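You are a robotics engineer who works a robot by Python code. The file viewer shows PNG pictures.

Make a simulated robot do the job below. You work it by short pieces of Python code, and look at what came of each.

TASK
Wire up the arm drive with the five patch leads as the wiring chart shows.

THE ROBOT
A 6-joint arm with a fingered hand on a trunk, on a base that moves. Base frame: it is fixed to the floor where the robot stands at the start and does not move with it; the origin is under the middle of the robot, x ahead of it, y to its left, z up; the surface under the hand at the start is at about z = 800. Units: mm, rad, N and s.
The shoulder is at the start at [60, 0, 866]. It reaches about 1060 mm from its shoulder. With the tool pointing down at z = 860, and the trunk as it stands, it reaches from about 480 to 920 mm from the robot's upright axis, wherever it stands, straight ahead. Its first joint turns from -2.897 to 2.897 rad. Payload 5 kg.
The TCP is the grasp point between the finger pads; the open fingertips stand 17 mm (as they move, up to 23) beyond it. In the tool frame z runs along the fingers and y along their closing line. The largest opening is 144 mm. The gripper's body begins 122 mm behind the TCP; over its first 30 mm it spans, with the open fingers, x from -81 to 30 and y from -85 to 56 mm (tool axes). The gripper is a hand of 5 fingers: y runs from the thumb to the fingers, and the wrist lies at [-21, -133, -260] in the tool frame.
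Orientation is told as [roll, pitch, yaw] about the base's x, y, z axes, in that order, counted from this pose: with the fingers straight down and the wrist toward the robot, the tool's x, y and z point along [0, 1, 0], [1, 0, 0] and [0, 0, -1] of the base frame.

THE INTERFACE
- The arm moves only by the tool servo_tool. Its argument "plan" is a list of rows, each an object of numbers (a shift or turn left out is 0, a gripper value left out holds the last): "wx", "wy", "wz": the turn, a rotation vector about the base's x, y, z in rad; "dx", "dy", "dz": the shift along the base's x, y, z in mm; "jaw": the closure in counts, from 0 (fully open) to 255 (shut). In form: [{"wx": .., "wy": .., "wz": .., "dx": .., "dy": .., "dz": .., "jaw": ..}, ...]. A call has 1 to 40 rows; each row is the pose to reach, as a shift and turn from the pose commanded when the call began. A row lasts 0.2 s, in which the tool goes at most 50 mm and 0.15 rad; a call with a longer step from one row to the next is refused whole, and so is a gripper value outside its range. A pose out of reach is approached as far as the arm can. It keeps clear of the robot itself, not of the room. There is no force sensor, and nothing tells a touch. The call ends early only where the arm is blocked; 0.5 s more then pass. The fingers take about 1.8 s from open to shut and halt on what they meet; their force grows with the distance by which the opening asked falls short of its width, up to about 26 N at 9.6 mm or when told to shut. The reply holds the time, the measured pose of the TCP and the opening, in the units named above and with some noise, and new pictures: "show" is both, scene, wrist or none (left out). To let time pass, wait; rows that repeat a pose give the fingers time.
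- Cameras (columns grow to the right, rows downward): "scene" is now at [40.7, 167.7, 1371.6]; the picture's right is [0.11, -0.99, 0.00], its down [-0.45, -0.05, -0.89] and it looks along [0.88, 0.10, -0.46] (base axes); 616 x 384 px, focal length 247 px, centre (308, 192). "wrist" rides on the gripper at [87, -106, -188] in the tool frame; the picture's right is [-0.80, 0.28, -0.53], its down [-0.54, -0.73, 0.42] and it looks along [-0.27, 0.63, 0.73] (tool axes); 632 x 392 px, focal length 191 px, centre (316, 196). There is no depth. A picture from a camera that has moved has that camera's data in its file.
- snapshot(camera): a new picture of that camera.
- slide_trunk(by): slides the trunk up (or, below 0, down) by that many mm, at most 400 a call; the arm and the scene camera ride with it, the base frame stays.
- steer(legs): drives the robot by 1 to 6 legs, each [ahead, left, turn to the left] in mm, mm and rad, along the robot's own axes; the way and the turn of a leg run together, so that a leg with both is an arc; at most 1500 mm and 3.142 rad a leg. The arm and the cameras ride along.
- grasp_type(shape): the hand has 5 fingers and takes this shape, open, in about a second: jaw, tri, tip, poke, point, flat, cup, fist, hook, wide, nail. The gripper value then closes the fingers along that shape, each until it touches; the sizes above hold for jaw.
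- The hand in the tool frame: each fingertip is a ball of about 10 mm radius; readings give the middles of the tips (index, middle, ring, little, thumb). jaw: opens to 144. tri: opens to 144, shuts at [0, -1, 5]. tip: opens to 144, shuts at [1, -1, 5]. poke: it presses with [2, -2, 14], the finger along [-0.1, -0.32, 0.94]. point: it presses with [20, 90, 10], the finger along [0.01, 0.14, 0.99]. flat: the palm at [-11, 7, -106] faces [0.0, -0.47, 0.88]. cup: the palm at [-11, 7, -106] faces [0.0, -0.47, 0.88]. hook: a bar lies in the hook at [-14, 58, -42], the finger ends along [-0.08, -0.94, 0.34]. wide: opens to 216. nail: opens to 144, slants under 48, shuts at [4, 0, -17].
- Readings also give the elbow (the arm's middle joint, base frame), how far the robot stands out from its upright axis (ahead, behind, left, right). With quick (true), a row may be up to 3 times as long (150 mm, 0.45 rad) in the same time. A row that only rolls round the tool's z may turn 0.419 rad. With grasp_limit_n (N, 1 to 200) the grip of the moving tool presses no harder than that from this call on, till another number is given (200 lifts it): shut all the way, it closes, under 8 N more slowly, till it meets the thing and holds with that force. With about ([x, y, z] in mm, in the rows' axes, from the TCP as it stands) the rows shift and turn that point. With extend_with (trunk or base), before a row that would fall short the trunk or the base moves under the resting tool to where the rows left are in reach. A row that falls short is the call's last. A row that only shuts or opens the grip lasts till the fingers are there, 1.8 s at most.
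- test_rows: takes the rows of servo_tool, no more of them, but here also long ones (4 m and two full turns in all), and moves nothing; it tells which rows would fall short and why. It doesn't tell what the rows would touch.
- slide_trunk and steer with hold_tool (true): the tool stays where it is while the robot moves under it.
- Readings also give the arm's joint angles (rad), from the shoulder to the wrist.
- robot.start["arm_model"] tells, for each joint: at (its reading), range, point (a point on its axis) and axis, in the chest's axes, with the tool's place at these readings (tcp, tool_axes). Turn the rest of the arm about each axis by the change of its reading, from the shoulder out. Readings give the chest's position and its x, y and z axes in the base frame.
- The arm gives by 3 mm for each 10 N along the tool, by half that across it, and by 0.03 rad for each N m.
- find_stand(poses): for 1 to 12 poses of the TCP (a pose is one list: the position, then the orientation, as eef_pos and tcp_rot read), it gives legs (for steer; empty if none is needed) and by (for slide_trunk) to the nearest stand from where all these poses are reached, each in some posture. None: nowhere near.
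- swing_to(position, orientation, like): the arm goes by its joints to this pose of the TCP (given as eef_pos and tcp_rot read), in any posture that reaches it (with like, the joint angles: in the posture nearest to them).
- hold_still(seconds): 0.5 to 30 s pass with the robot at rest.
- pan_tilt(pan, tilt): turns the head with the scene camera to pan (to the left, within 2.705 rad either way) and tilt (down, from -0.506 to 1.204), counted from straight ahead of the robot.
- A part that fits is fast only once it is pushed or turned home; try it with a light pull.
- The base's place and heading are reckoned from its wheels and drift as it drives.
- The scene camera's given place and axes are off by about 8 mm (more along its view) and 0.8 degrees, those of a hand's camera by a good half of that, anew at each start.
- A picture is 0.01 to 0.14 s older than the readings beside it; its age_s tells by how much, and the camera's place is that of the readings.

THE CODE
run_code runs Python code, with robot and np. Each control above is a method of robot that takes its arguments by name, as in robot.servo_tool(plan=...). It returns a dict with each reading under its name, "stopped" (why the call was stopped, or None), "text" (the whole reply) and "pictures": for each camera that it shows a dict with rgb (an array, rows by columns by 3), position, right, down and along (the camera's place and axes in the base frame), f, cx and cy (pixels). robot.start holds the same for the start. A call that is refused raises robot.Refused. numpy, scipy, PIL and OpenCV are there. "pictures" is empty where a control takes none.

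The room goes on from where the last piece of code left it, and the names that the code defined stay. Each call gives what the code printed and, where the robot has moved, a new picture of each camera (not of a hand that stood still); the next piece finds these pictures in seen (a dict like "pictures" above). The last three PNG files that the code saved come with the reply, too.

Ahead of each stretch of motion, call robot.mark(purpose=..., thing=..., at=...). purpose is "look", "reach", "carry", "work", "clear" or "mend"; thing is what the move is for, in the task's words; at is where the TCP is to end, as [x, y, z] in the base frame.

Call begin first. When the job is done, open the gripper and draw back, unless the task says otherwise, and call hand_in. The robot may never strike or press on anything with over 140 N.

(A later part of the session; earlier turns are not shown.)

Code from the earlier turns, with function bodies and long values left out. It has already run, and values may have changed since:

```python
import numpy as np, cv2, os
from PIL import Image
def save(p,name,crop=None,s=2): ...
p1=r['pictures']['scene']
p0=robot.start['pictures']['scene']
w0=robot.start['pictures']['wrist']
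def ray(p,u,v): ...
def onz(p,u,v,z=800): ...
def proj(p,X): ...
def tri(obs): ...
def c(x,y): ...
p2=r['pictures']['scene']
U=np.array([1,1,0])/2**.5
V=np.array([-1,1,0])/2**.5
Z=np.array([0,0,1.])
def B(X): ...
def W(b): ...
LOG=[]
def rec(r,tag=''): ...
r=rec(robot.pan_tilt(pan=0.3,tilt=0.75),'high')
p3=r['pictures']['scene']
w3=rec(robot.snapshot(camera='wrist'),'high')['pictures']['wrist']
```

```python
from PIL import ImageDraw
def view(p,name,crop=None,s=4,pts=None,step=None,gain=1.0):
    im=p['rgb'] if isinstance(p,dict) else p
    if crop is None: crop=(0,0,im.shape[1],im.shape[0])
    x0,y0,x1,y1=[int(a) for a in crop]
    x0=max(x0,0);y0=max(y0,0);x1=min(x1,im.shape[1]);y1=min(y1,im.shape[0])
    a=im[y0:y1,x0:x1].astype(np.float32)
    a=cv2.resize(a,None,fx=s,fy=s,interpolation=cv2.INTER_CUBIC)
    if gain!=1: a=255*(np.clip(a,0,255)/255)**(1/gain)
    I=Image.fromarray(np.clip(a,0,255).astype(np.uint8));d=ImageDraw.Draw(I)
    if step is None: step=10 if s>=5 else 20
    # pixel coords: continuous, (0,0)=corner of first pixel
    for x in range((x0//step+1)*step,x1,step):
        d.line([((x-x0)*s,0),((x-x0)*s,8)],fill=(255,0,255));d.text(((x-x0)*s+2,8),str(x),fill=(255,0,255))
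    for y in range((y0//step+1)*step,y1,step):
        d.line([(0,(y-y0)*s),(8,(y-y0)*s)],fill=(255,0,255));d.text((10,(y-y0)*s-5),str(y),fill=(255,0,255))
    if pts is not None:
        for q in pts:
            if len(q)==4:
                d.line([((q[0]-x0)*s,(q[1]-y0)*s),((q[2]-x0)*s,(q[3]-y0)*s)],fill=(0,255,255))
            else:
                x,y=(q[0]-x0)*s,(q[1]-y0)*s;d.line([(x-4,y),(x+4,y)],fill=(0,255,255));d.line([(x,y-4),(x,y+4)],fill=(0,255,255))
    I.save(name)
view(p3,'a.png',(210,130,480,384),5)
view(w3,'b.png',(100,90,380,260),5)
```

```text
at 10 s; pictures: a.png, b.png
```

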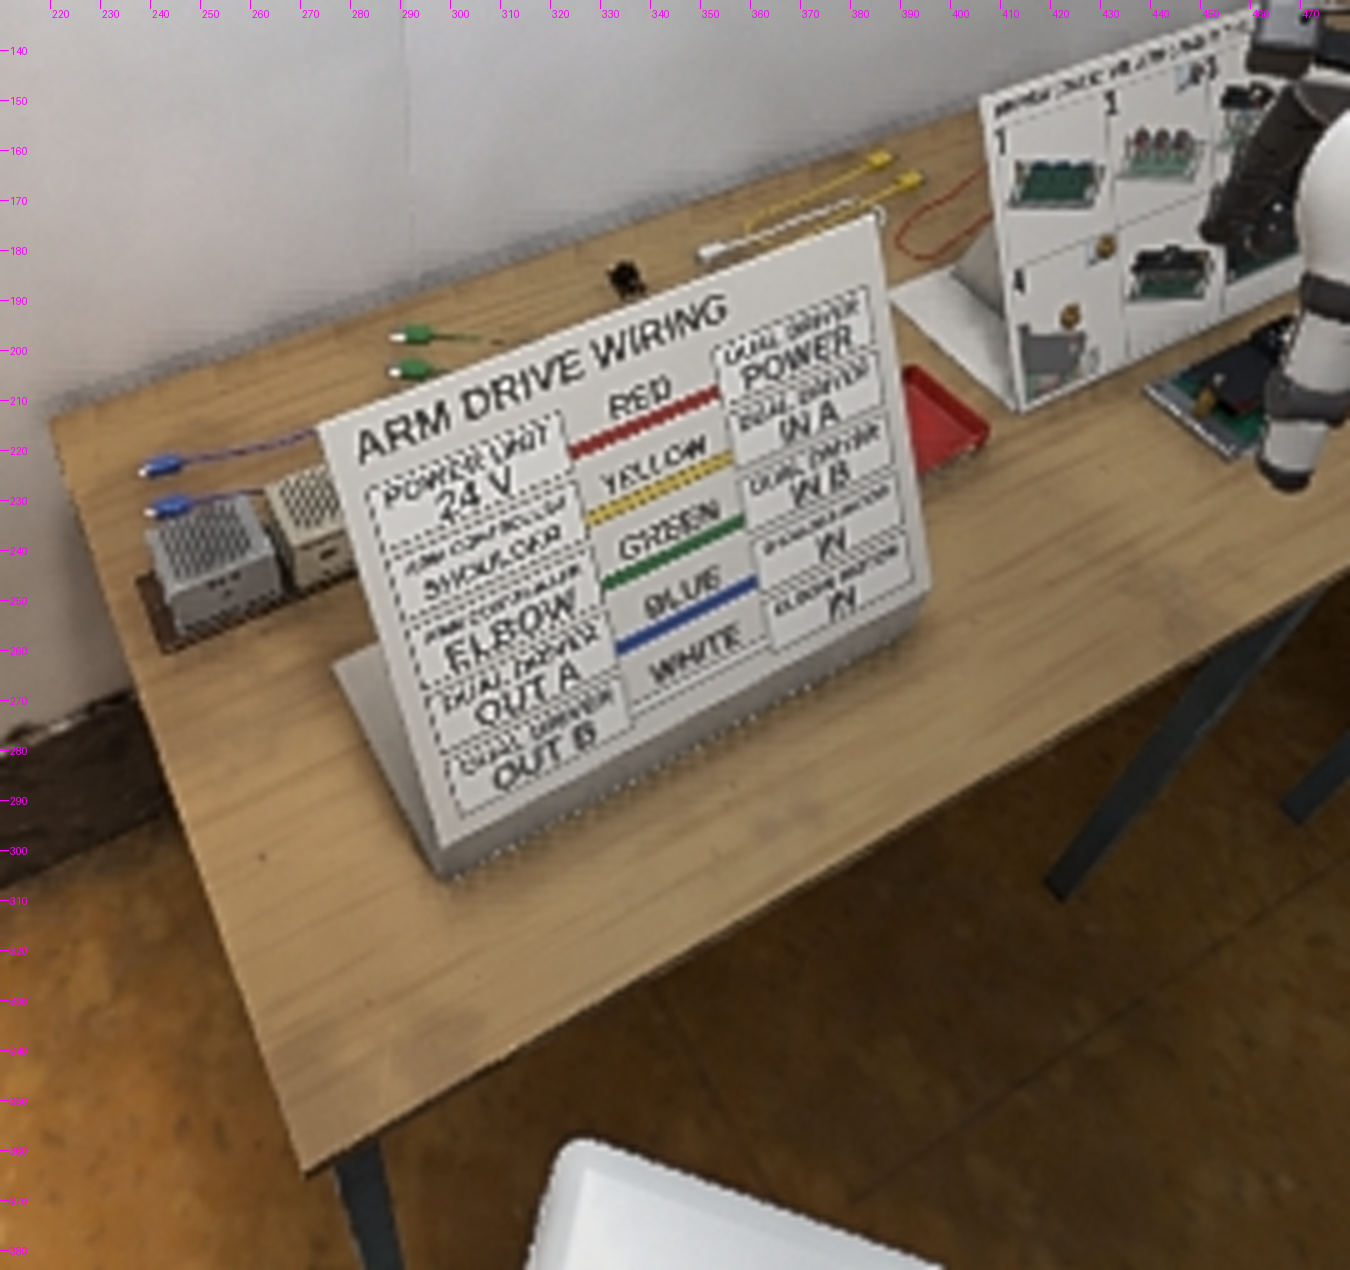

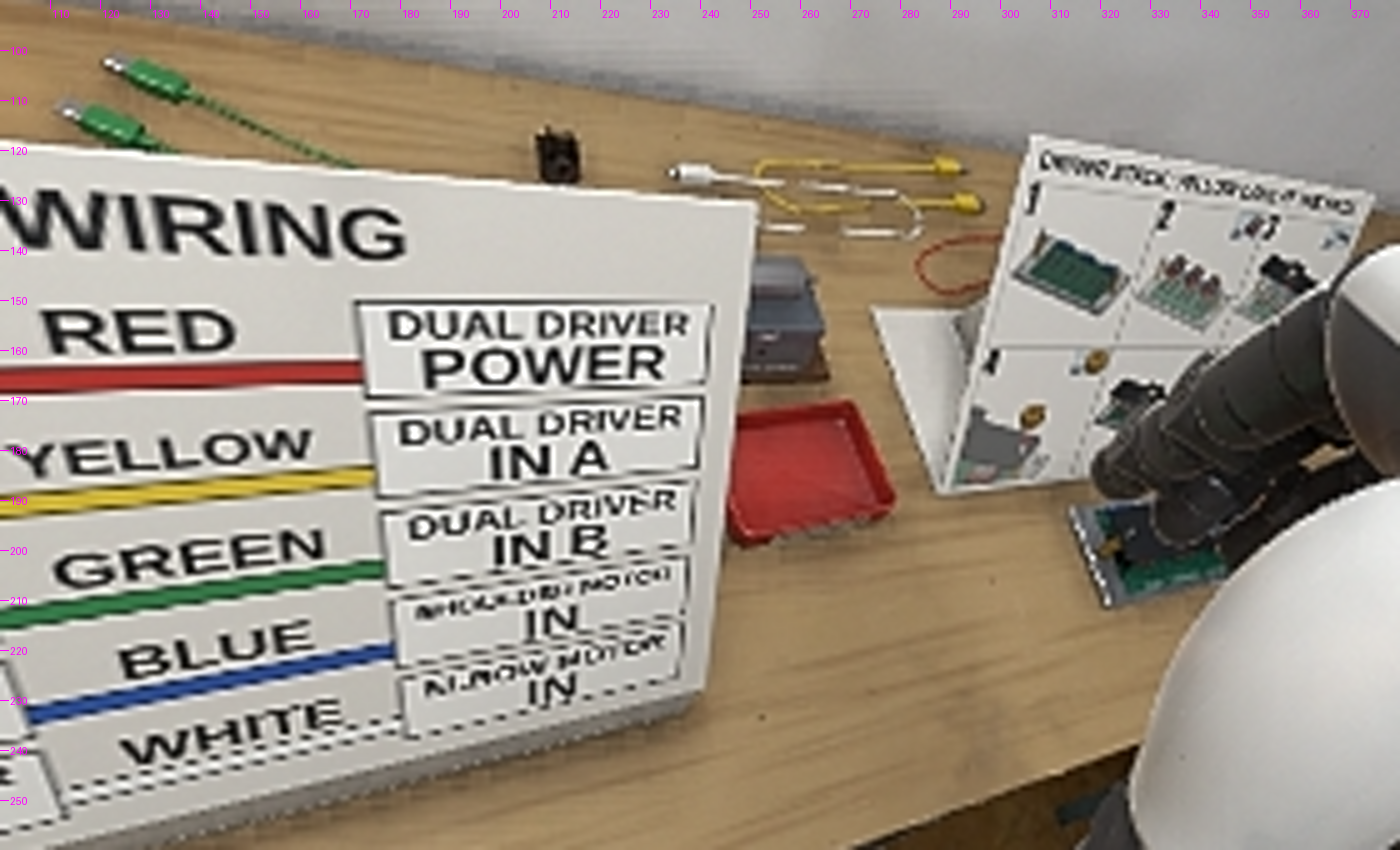

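```python
from scipy.optimize import least_squares
from scipy.spatial.transform import Rotation as Rot
for p in (p0,p1,p2,p3): p['cam']='scene'
for p in (w0,w3): p['cam']='wrist'
def c3(x,y): return 210+x/5,130+y/5
def cw3(x,y): return 100+x/5,90+y/5
def c2(x,y): return 370+x/5,140+y/5
def c0(x,y): return 140+x/4,150+y/4
def h(x,y): return x/2,y/2
OBS=dict(
tableBL=[(p0,*c0(22,402)),(p2,*c2(220,112)),(p3,*c3(48,420))],
tableFL=[(p2,*c2(28,997)),(p3,*c3(304,1170))],
knot=[(p0,*c0(244,826)),(p2,*c2(195,653)),(p3,*c3(263,856))],
chartFL=[(p0,*c0(471,808)),(p2,*c2(425,886)),(p3,*c3(443,877))],
chartFLu=[(p0,*c0(467,748)),(p2,*c2(487,834)),(p3,*c3(443,846))],
chartBL=[(p0,*c0(337,592)),(p2,*c2(420,536)),(p3,*c3(332,665))],
chartTL=[(p0,*c0(279,213)),(p2,*c2(815,77)),(p3,*c3(317,427))],
chartTR=[(p0,*c0(835,41)),(p3,*c3(876,212)),(w3,*cw3(757,203)),(p1,*h(16,389))],
chartFRu=[(p0,*c0(951,413)),(p3,*c3(931,587)),(w3,*cw3(704,687)),(w0,*h(565,356)),(p1,*h(258,553))],
railFL=[(p0,*c0(135,612)),(p2,*c2(211,382)),(p3,*c3(165,653))],
blueR=[(p0,*c(745,526)),(p3,*c3(757,581)),(w3,*cw3(394,650)),(w0,*h(365,264)),(p1,*h(120,633))],
blueL=[(p0,*c(608,603)),(p3,*c3(617,650)),(w3,*cw3(28,717)),(p2,*c2(1055,829))],
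greenR=[(p0,*c(720,457)),(p3,*c3(744,521)),(w3,*cw3(383,568)),(w0,*h(358,170)),(p1,*h(70,605))],
redR=[(p0,*c(678,320)),(p3,*c3(718,393)),(w3,*cw3(361,371))],
c2TL=[(p0,*c(864,126)),(p3,*c3(980,97)),(w3,*cw3(1032,135)),(w0,*h(749,39)),(p1,*h(95,343))],
c2FL=[(p0,*c(950,407)),(p3,*c3(1020,411)),(w3,*cw3(942,494)),(w0,*h(664,288))],
c2BL=[(p3,*c3(885,292)),(w3,*cw3(872,308)),(w0,*h(619,194)),(p1,*h(151,479))],
gplug1=[(p3,*c3(415,333)),(w3,*cw3(155,79))],
gplug2=[(p3,*c3(412,369)),(w3,*cw3(110,121))],
yplug1=[(p3,*c3(878,159)),(w3,*cw3(947,165)),(w0,*h(643,139))],
yplug2=[(p3,*c3(908,180)),(w3,*cw3(965,203)),(w0,*h(653,157))],
wplug1=[(p3,*c3(712,252)),(w3,*cw3(695,174))],
bplug1=[(p0,*c0(150,426)),(p3,*c3(164,465)),(p2,*c2(330,216))],
clip=[(p3,*c3(625,277)),(w3,*cw3(558,157))],
legfoot=[(p3,*c3(1055,895)),(p0,*c(1070,940))],
)
CAL={'scene':np.zeros(6),'wrist':np.zeros(6)}
def corr(p,x=None):
    x=CAL[p['cam']] if x is None else x
    R=np.array([p['right'],p['down'],p['along']]).T
    u_,_,vt=np.linalg.svd(R);R=u_@vt
    R2=R@Rot.from_rotvec(x[:3]).as_matrix()
    q=dict(p);q['position']=np.array(p['position'])+R@x[3:6];q['right'],q['down'],q['along']=R2.T
    return q
def BA(OBS):
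    names=list(OBS);X0=np.array([tri(OBS[n])[0] for n in names])
    def res(x):
        cal={'scene':x[:6],'wrist':x[6:12]};X=x[12:].reshape(-1,3);out=[];cache={}
        for n,P in zip(names,X):
            for p,u,v in OBS[n]:
                if id(p) not in cache: cache[id(p)]=corr(p,cal[p['cam']])
                out+=list((proj(cache[id(p)],P)-[u,v])/0.5)
        out+=list(x[:3]/0.012)+list(x[3:6]/8)+list(x[6:9]/0.007)+list(x[9:12]/5)
        return np.array(out)
    s=least_squares(res,np.r_[np.zeros(12),X0.ravel()],loss='soft_l1',x_scale='jac')
    return s,names
s,names=BA(OBS)
CAL['scene']=s.x[:6];CAL['wrist']=s.x[6:12]
print(np.degrees(s.x[:3]),s.x[3:6],np.degrees(s.x[6:9]),s.x[9:12],np.sqrt(np.mean(s.fun**2))*.5)
for n,P in zip(names,s.x[12:].reshape(-1,3)):
    print(n,B(P),[np.round(proj(corr(p),P)-[u,v],1).tolist() for p,u,v in OBS[n]])
```

```text
[-0.4  0.1 -0.6] [  5.3   1.  -12.4] [ 0.1  0.1 -0.2] [ -5.7  10.1 -15. ] 0.3522014507572821
tableBL [1002.   118.3  794.1] [[0.0, 0.6], [0.3, -0.2], [-0.2, -0.1]]
tableFL [341.1 117.9 808.6] [[-0.0, -0.0], [0.0, 0.0]]
knot [523.9  77.7 804.2] [[0.1, -0.2], [-0.2, -0.1], [0.1, 0.2]]
chartFL [453.6 -25.2 806.4] [[0.7, 0.0], [-0.1, -0.8], [0.0, 0.4]]
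chartFLu [450.2 -25.1 864.7] [[0.1, 0.1], [-0.0, -0.2], [0.1, 0.1]]
chartBL [635.4 -19.  810.6] [[-0.2, -0.2], [-0.1, 0.2], [0.1, -0.0]]
chartTL [ 602.8  -21.8 1119.7] [[-0.5, 0.3], [0.3, 0.2], [-0.2, -0.4]]
chartTR [ 609.3 -439.6 1119.1] [[-0.0, 0.1], [-0.4, 0.5], [-0.0, -0.3], [0.2, -0.3]]
chartFRu [ 458.9 -440.2  863.4] [[-0.0, -0.1], [-0.1, 0.1], [-0.3, 0.1], [0.2, -0.8], [0.6, 0.3]]
railFL [709.7  92.  801.6] [[-0.0, 0.0], [0.0, 0.0], [-0.0, -0.0]]
blueR [ 494.5 -291.1  925. ] [[-0.7, -0.0], [-0.4, 0.0], [-0.2, -0.0], [0.1, 0.3], [-0.0, -0.8]]
blueL [ 491.  -174.5  928.4] [[-0.1, 0.1], [-0.1, -0.2], [-0.1, -0.1], [0.1, 0.2]]
greenR [ 517.9 -290.5  968.5] [[0.3, 0.1], [0.0, -0.3], [0.0, -0.0], [-0.1, 0.2], [-0.4, -0.2]]
redR [ 566.1 -289.8 1052.5] [[-0.1, 0.2], [0.3, -0.3], [-0.1, -0.0]]
c2TL [ 743.2 -688.9 1062.1] [[0.0, 0.1], [0.6, -0.1], [0.1, -0.2], [-0.2, -0.3], [0.3, 0.3]]
c2FL [ 593.5 -691.1  802.1] [[-0.1, -0.1], [0.2, 0.2], [0.1, -0.1], [-0.1, -0.0]]
c2BL [ 777.5 -685.7  805.9] [[0.3, -0.0], [0.2, 0.4], [0.8, 0.1], [-2.2, 1.0]]
gplug1 [ 945.2 -231.3  802.1] [[-0.0, -0.1], [-0.0, 0.1]]
gplug2 [ 903.  -208.1  805. ] [[-0.1, -0.7], [-0.0, 0.3]]
yplug1 [ 963.9 -831.7  803.3] [[-0.2, -0.1], [-0.6, -0.1], [0.5, 0.2]]
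yplug2 [ 916.8 -836.2  802.6] [[-0.1, -0.0], [-0.6, -0.2], [0.6, 0.2]]
wplug1 [ 911.6 -562.6  805.6] [[-0.0, -0.2], [-0.0, 0.1]]
bplug1 [887.4  39.3 808.6] [[0.0, -0.1], [-0.1, 0.0], [0.0, 0.1]]
clip [ 918.5 -459.5  802.5] [[0.1, 0.3], [0.0, -0.2]]
legfoot [ 371.4 -864.   -14.8] [[-0.2, -0.1], [0.1, 0.0]]
at 10 s; pictures: none, as the robot has not moved
```

```python
robot.mark(purpose="look",thing="room between trunk and bench",at=[532,-49,1256])
r=rec(robot.pan_tilt(pan=-0.5,tilt=1.2),'down')
p4=r['pictures']['scene'];p4['cam']='scene'
view(p4,'a.png',None,2,step=50,gain=1.3)
print(p4['position'])
```

```text
[  -7.   127.7 1618.8]
at 11 s; pictures: scene, wrist, a.png
```

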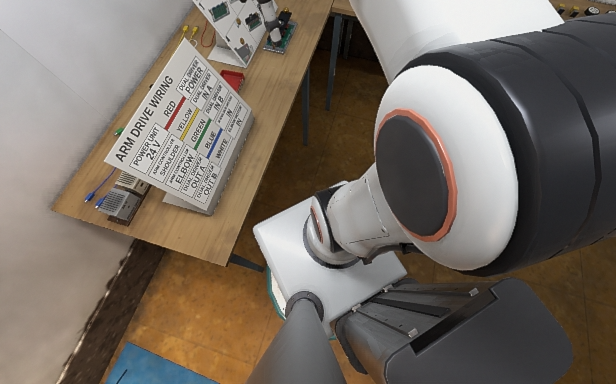

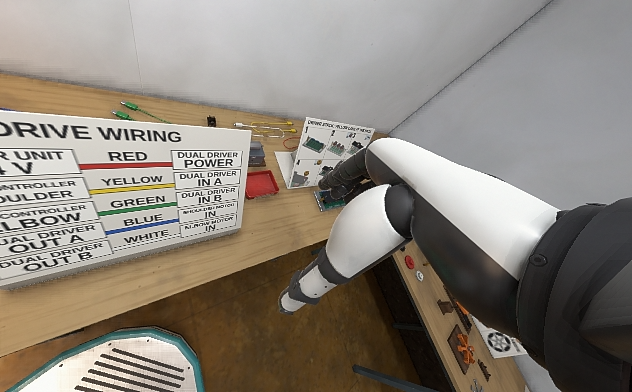

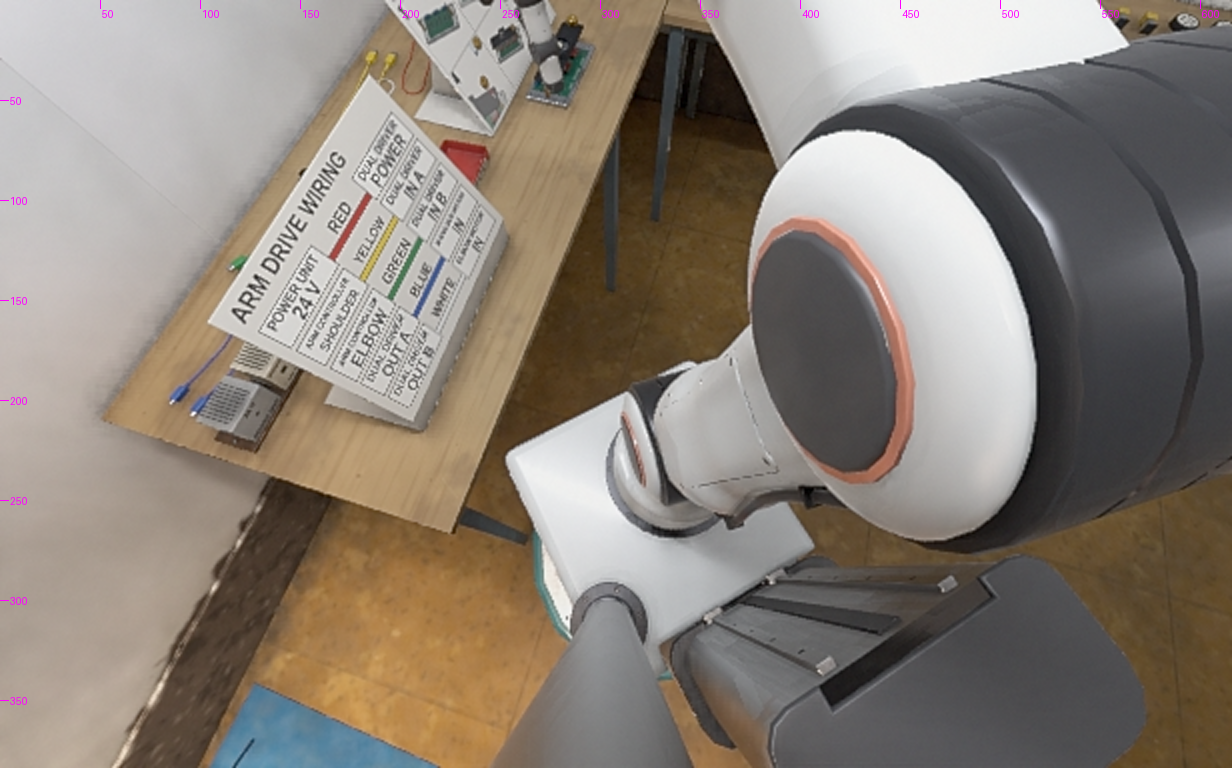

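```python
for z in (1003,950): print(onz(corr(p4),253,228,z),onz(corr(p4),407,273,z),onz(corr(p4),330,335,z),onz(corr(p3),323,358,z),onz(corr(p3),398,383,z))
print(tri([(corr(p3),323,360),(corr(p4),255,229)]))
print('base',tri([(corr(w0),137,354.5),(corr(w3),151,340)]),tri([(corr(w0),80,361),(corr(w3),108,344)]))
print('leg foot',B(onz(corr(p4),263,269,0)),B(onz(corr(p4),305,145,0)),B(onz(corr(p4),328,109,0)))
for n,(u,v) in dict(tableBL=(52,208),tableFL=(226,266),tf=(322,0),railFL=(129,225)).items(): print(n,B(onz(corr(p4),u,v,803)))
AM=robot.start['arm_model']
IDX=[0,1,3,4,5,6]
def FK(q):
    R=np.eye(3);t=np.zeros(3);pts=[];ax=[]
    for i in range(7):
        a=np.array(AM['axis'][i]);p=np.array(AM['point'][i])
        pts.append(R@p+t);ax.append(R@a)
        if i==2: continue
        Ri=Rot.from_rotvec(a/np.linalg.norm(a)*(q[i]-AM['at'][i])).as_matrix()
        t=R@(p-Ri@p)+t;R=R@Ri
    return R@np.array(AM['tcp'])+t,R@np.array(AM['tool_axes']).T,np.array(pts),np.array(ax)
R0=np.array([[0,1,0],[1,0,0],[0,0,-1.]]).T
def Rof(rpy): return Rot.from_euler('xyz',rpy).as_matrix()@R0
def rpyof(R): return Rot.from_matrix(R@R0.T).as_euler('xyz')
t,R,pts,ax=FK(r['joint angles']);print(t+r['chest position'],r['eef_pos'],R.T@(pts[5]-t),R.T@ax[6]*100)
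print(r['text'])
```

```text
[ 173.1  181.8 1003. ] [-103.1 -101.7 1003. ] [-129.1  128.  1003. ] [ 172.7  182.9 1003. ] [ 177.7   18.4 1003. ]
[188.9 186.6 950. ] [-110.6 -120.9  950. ] [-138.8  128.1  950. ] [185.1 183.5 950. ] [190.5   5.7 950. ]
(array([177.1, 181.6, 970.3]), [array([ 0.3, -0.2]), array([-0.1,  0.3])])
base (array([293.8,  46.4, 396.1]), [array([1.3, 1.1]), array([-0.9, -0.8])]) (array([220.7, 169.3, 197.8]), [array([-0.1, -0.2]), array([0.1, 0.2])])
leg foot [370.7  83.9   0. ] [ 382.4 -853.7    0. ] [  303.3 -1228.5     0. ]
tableBL [998.2 113.6 803. ]
tableFL [343.5 117.1 803. ]
tf [  399.4 -1219.2   803. ]
railFL [711.4  89.1 803. ]
[ 531.7  -50.7 1257.8] [532.2, -50.7, 1257.1] [ -21.4 -133.4 -260.2] [ 0.  60.2 79.9]
time_s: 11.5
eef_pos: [532.2, -50.7, 1257.1]
tcp_rot: [-0.001, 0.001, -0.001]
width: 143.9
shape: jaw
fingertips: [[8.6, 80.4, 4.9], [-15.5, 81.5, 5.8], [-38.6, 82.8, -0.6], [-61.1, 79.8, -26.1], [0.0, -83.2, 2.3]]
joint angles: [0.208, -0.298, 0.0, 1.979, -0.091, 0.972, -0.539]
elbow: [-7.2, 15.2, 1523.9]
trunk travel left (down, up): [-585.0, 5.0]
robot x, y, heading: [-0.9, 0.1, -0.002]
stands out: [639.0, 319.0, 319.0, 319.0]
chest position: [0.7, -0.1, 1174.3]
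chest axes: [[1.0, 0.0, -0.0004], [0.0, 1.0, -0.0003], [0.0004, 0.0003, 1.0]]
head pan, tilt: [-0.501, 1.201]
at 11 s; pictures: none, as the robot has not moved
```

```python
def leg_to(r,ub,vb,head):
    x,y,hd=r['robot x, y, heading'];d=W([ub,vb,0])[:2]-[x,y];th=head-hd
    a=-(hd+th/2);k=1/np.sinc(th/2/np.pi)
    return [float(k*(np.cos(a)*d[0]-np.sin(a)*d[1])),float(k*(np.sin(a)*d[0]+np.cos(a)*d[1])),float(th)]
L=leg_to(r,130,-320,np.pi/4);print(L)
robot.mark(purpose="look",thing="arm drive behind the chart",at=W([661,-370,1257]).tolist())
r=rec(robot.steer(legs=[L]),'drive')
print(r['text'],B(r['robot x, y, heading']))
r=rec(robot.pan_tilt(pan=0.0,tilt=0.85),'front')
p5=r['pictures']['scene'];p5['cam']='scene'
w5=rec(robot.snapshot(camera='wrist'),'front')['pictures']['wrist'];w5['cam']='wrist'
view(p5,'a.png',None,2,step=50);view(w5,'b.png',None,2,step=50)
```

```text
[250.01117823468536, -252.5599725923294, 0.7873981633974483]
time_s: 14.0
eef_pos: [723.3, 210.3, 1257.9]
tcp_rot: [0.0, 0.0, 0.795]
width: 143.9
shape: jaw
fingertips: [[8.6, 80.4, 4.9], [-15.5, 81.5, 5.8], [-38.6, 82.8, -0.6], [-61.1, 79.8, -26.1], [0.0, -83.2, 2.3]]
joint angles: [0.208, -0.3, 0.0, 1.979, -0.093, 0.974, -0.539]
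elbow: [301.9, -128.7, 1526.0]
trunk travel left (down, up): [-583.0, 7.0]
robot x, y, heading: [317.8, -131.8, 0.795]
stands out: [639.0, 319.0, 319.0, 319.0]
chest position: [316.8, -133.5, 1174.8]
chest axes: [[0.7016, 0.7126, -0.0001], [-0.7126, 0.7016, -0.0005], [-0.0003, 0.0004, 1.0]]
head pan, tilt: [-0.501, 1.201] [ 131.5 -317.9    0.8]
at 15 s; pictures: scene, wrist, a.png, b.png
```

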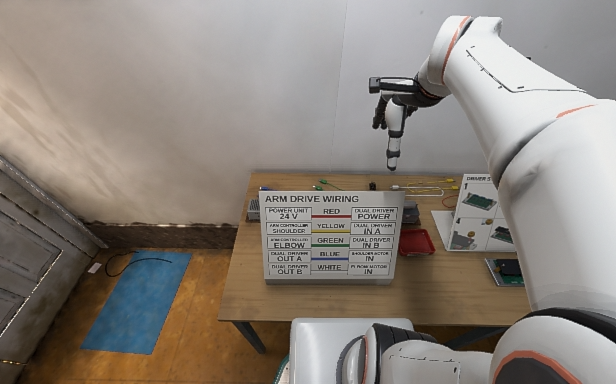

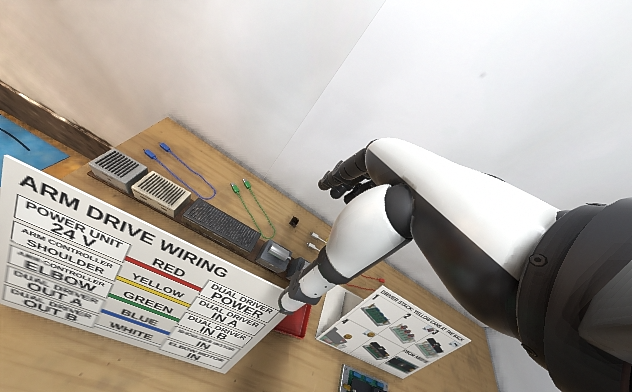

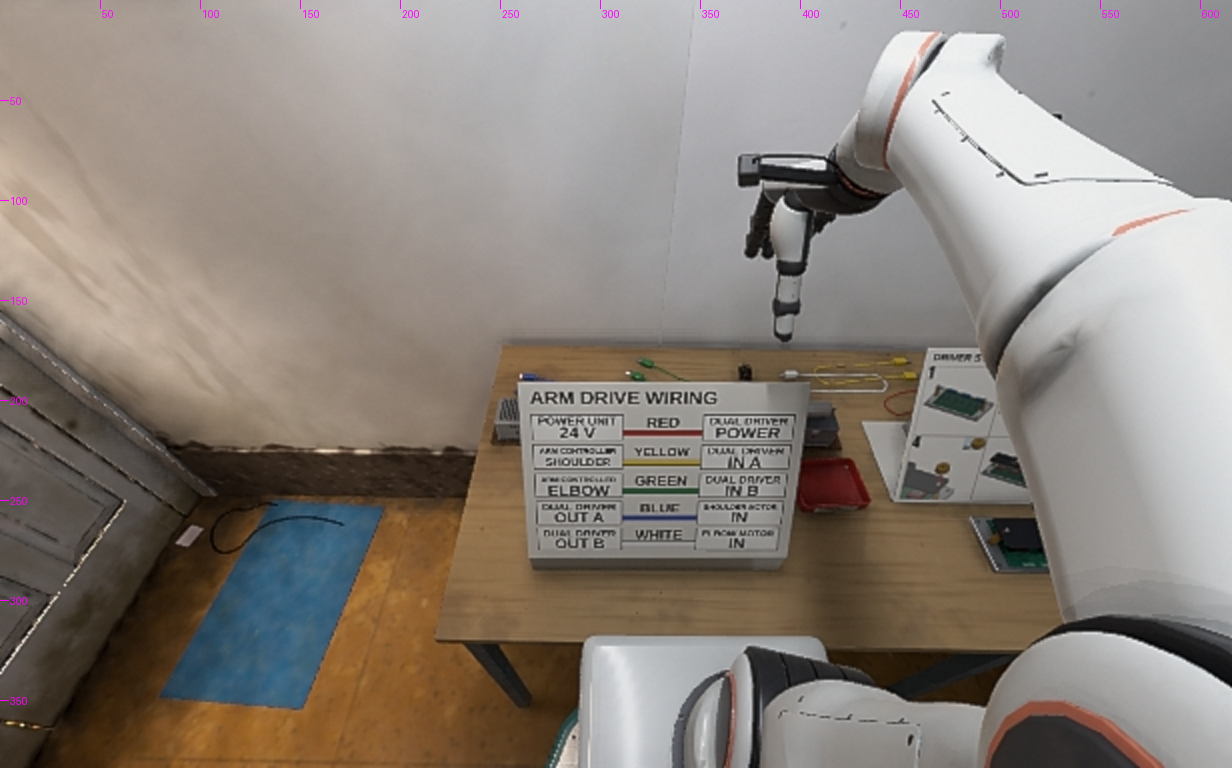

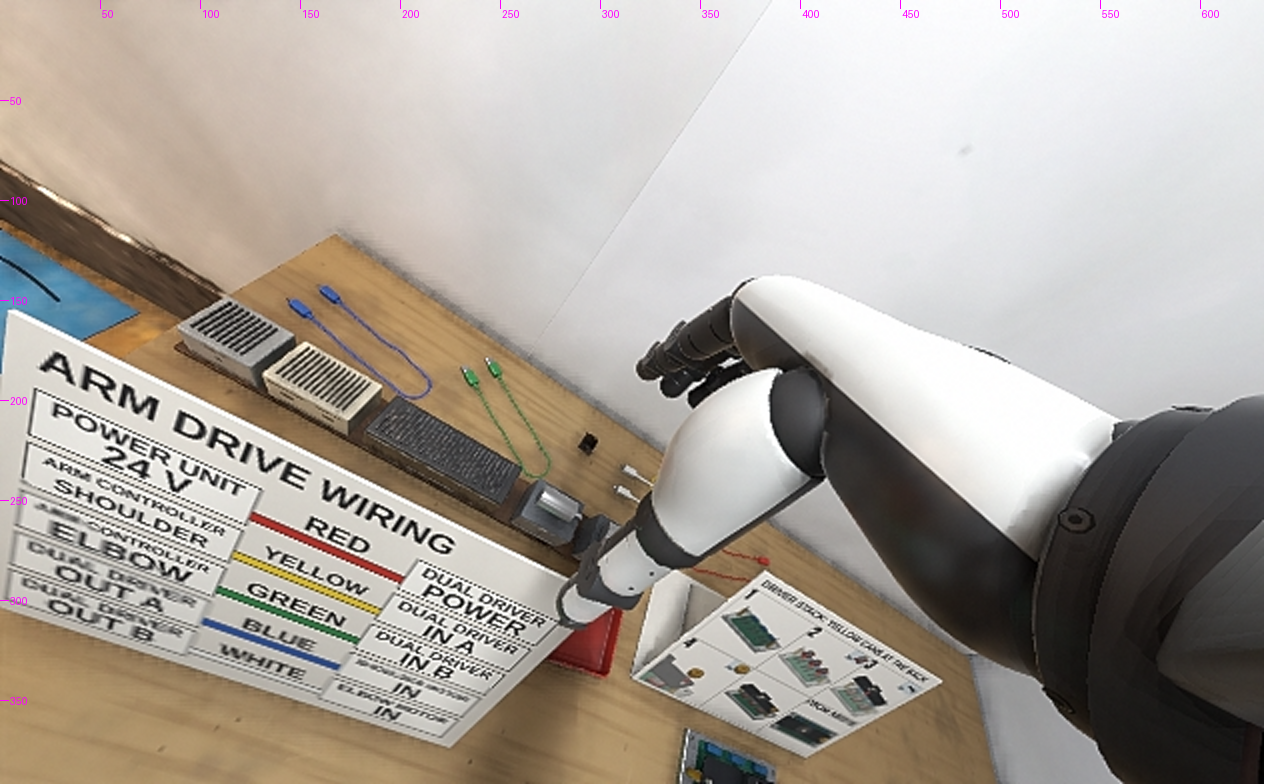

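```python
def ortho(p,name,O,e1,e2,n1,n2,s=2,gain=1.0,step=50,lab=(0,0,1,1),pts=None,ret=False):
    # image x along e1, y along e2 (bench-frame vectors), O bench-frame origin
    q=corr(p) if 'done' not in p else p
    xs=(np.arange(int(n1*s))+.5)/s;ys=(np.arange(int(n2*s))+.5)/s
    P=W(O)[None,None]+xs[None,:,None]*W(e1)+ys[:,None,None]*W(e2)-q['position']
    z=P@q['along'];mx=q['cx']+q['f']*(P@q['right'])/z-.5;my=q['cy']+q['f']*(P@q['down'])/z-.5
    mx[z<=1]=-10
    a=cv2.remap(p['rgb'].astype(np.float32),mx.astype(np.float32),my.astype(np.float32),cv2.INTER_CUBIC)
    if gain!=1: a=255*(np.clip(a,0,255)/255)**(1/gain)
    if ret: return a
    I=Image.fromarray(np.clip(a,0,255).astype(np.uint8));d=ImageDraw.Draw(I)
    a0,b0,sa,sb=lab
    lo,hi=sorted([a0,a0+sa*n1])
    for t in np.arange(np.ceil(lo/step)*step,hi,step):
        x=(t-a0)*sa*s;d.line([(x,0),(x,8)],fill=(255,0,255));d.text((x+2,8),'%d'%t,fill=(255,0,255))
    lo,hi=sorted([b0,b0+sb*n2])
    for t in np.arange(np.ceil(lo/step)*step,hi,step):
        y=(t-b0)*sb*s;d.line([(0,y),(8,y)],fill=(255,0,255));d.text((10,y-5),'%d'%t,fill=(255,0,255))
    if pts is not None:
        for a_,b_ in pts:
            x=(a_-a0)*sa*s;y=(b_-b0)*sb*s;d.line([(x-5,y),(x+5,y)],fill=(0,255,255));d.line([(x,y-5),(x,y+5)],fill=(0,255,255))
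    if name: I.save(name)
    return I
def top(p,name,z,u0,u1,v0,v1,s=2,**k): # u up, v to the left ; v0>v1
    return ortho(p,name,[u1,v0,z],[0,-1,0],[0-1,0,0],v0-v1,u1-u0,s,lab=(v0,u1,-1,-1),**k)
def face(p,name,u,z0,z1,v0,v1,s=4,**k):
    return ortho(p,name,[u,v0,z1],[0,-1,0],[0,0,-1],v0-v1,z1-z0,s,lab=(v0,z1,-1,-1),**k)
def stack(ims,name,horiz=False):
    if horiz:
        I=Image.new('RGB',(sum(i.width for i in ims),max(i.height for i in ims)));x=0
        for i in ims: I.paste(i,(x,0));x+=i.width
    else:
        I=Image.new('RGB',(max(i.width for i in ims),sum(i.height for i in ims)));y=0
        for i in ims: I.paste(i,(0,y));y+=i.height
    I.save(name)
stack([top(w5,None,806,560,1020,150,-1150,1.2),top(p5,None,806,560,1020,150,-1150,1.2)],'a.png')
view(w5,'b.png',(80,120,400,340),4.5,gain=1.3)
```

```text
at 15 s; pictures: a.png, b.png
```

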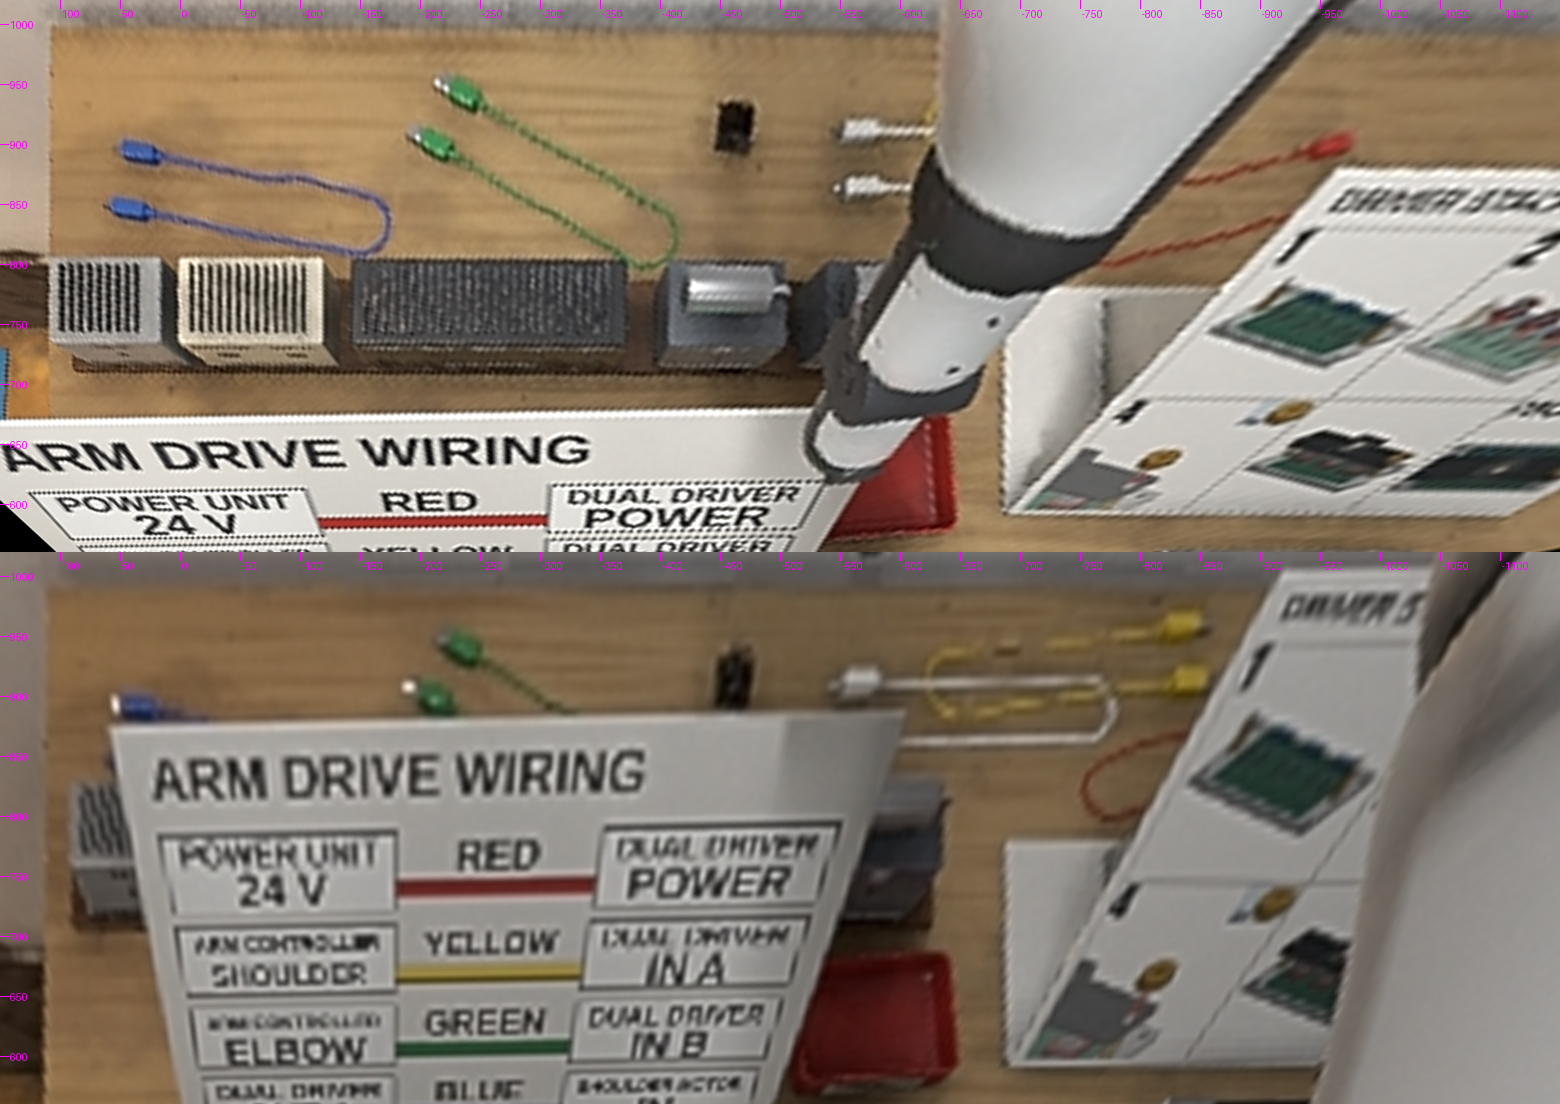

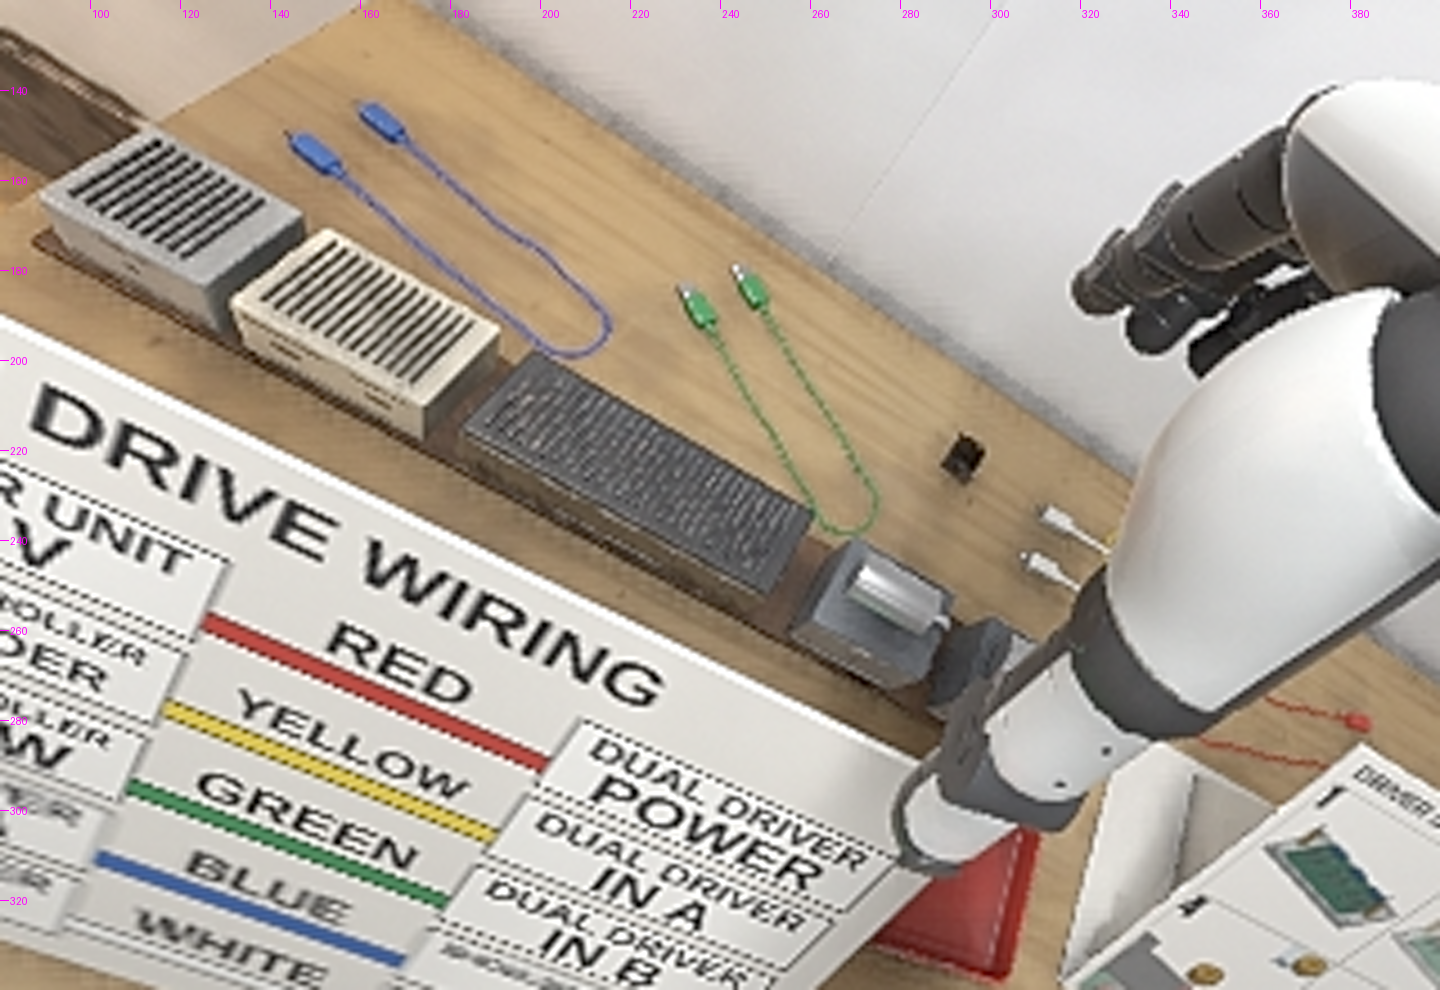

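```python
def chest(r):
    return np.array(r['chest position']),np.array(r['chest axes']).T
def armpts(r):
    t,R,pts,ax=FK(r['joint angles']);c,C=chest(r)
    return C@t+c,C@R,pts@C.T+c,ax@C.T
def overlay(p,r,name,sph,s=2,crop=(0,0,616,384)):
    q=corr(p);im=cv2.resize(p['rgb'][crop[1]:crop[3],crop[0]:crop[2]],None,fx=s,fy=s,interpolation=cv2.INTER_CUBIC);I=Image.fromarray(im);d=ImageDraw.Draw(I)
    for P,rad in sph:
        dv=P-q['position'];D=np.linalg.norm(dv);n=dv/D
        if rad>=D or n@q['along']<0.2: continue
        a=np.cross(n,[0.1,0.2,1]);a/=np.linalg.norm(a);b=np.cross(n,a);k=rad*D/np.sqrt(D*D-rad*rad)
        pl=[tuple((proj(q,P+k*(np.cos(t)*a+np.sin(t)*b))-crop[:2])*s) for t in np.linspace(0,2*np.pi,40)]
        d.line(pl,fill=(0,255,0))
    if name: I.save(name)
    return I
def sphs(r):
    t,R,pts,ax=armpts(r);w=pts[5]
    return [(w-ax[4]*k,50) for k in (0,70,140,210,280)]+[(w+ax[6]*k,40) for k in (60,110)]+[(w,3),(t+R@np.array([87,-106,-188]),20)]
overlay(p5,r,'a.png',sphs(r),4,(340,0,616,250))
overlay(p0,robot.start,'b.png',sphs(robot.start),5,(380,130,616,384))
r3=[q for q in LOG if q['tag']=='high'][0]['r']
overlay(p3,r3,'c.png',sphs(r3),5,(430,50,616,250))
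```

```text
at 15 s; pictures: a.png, b.png, c.png
```

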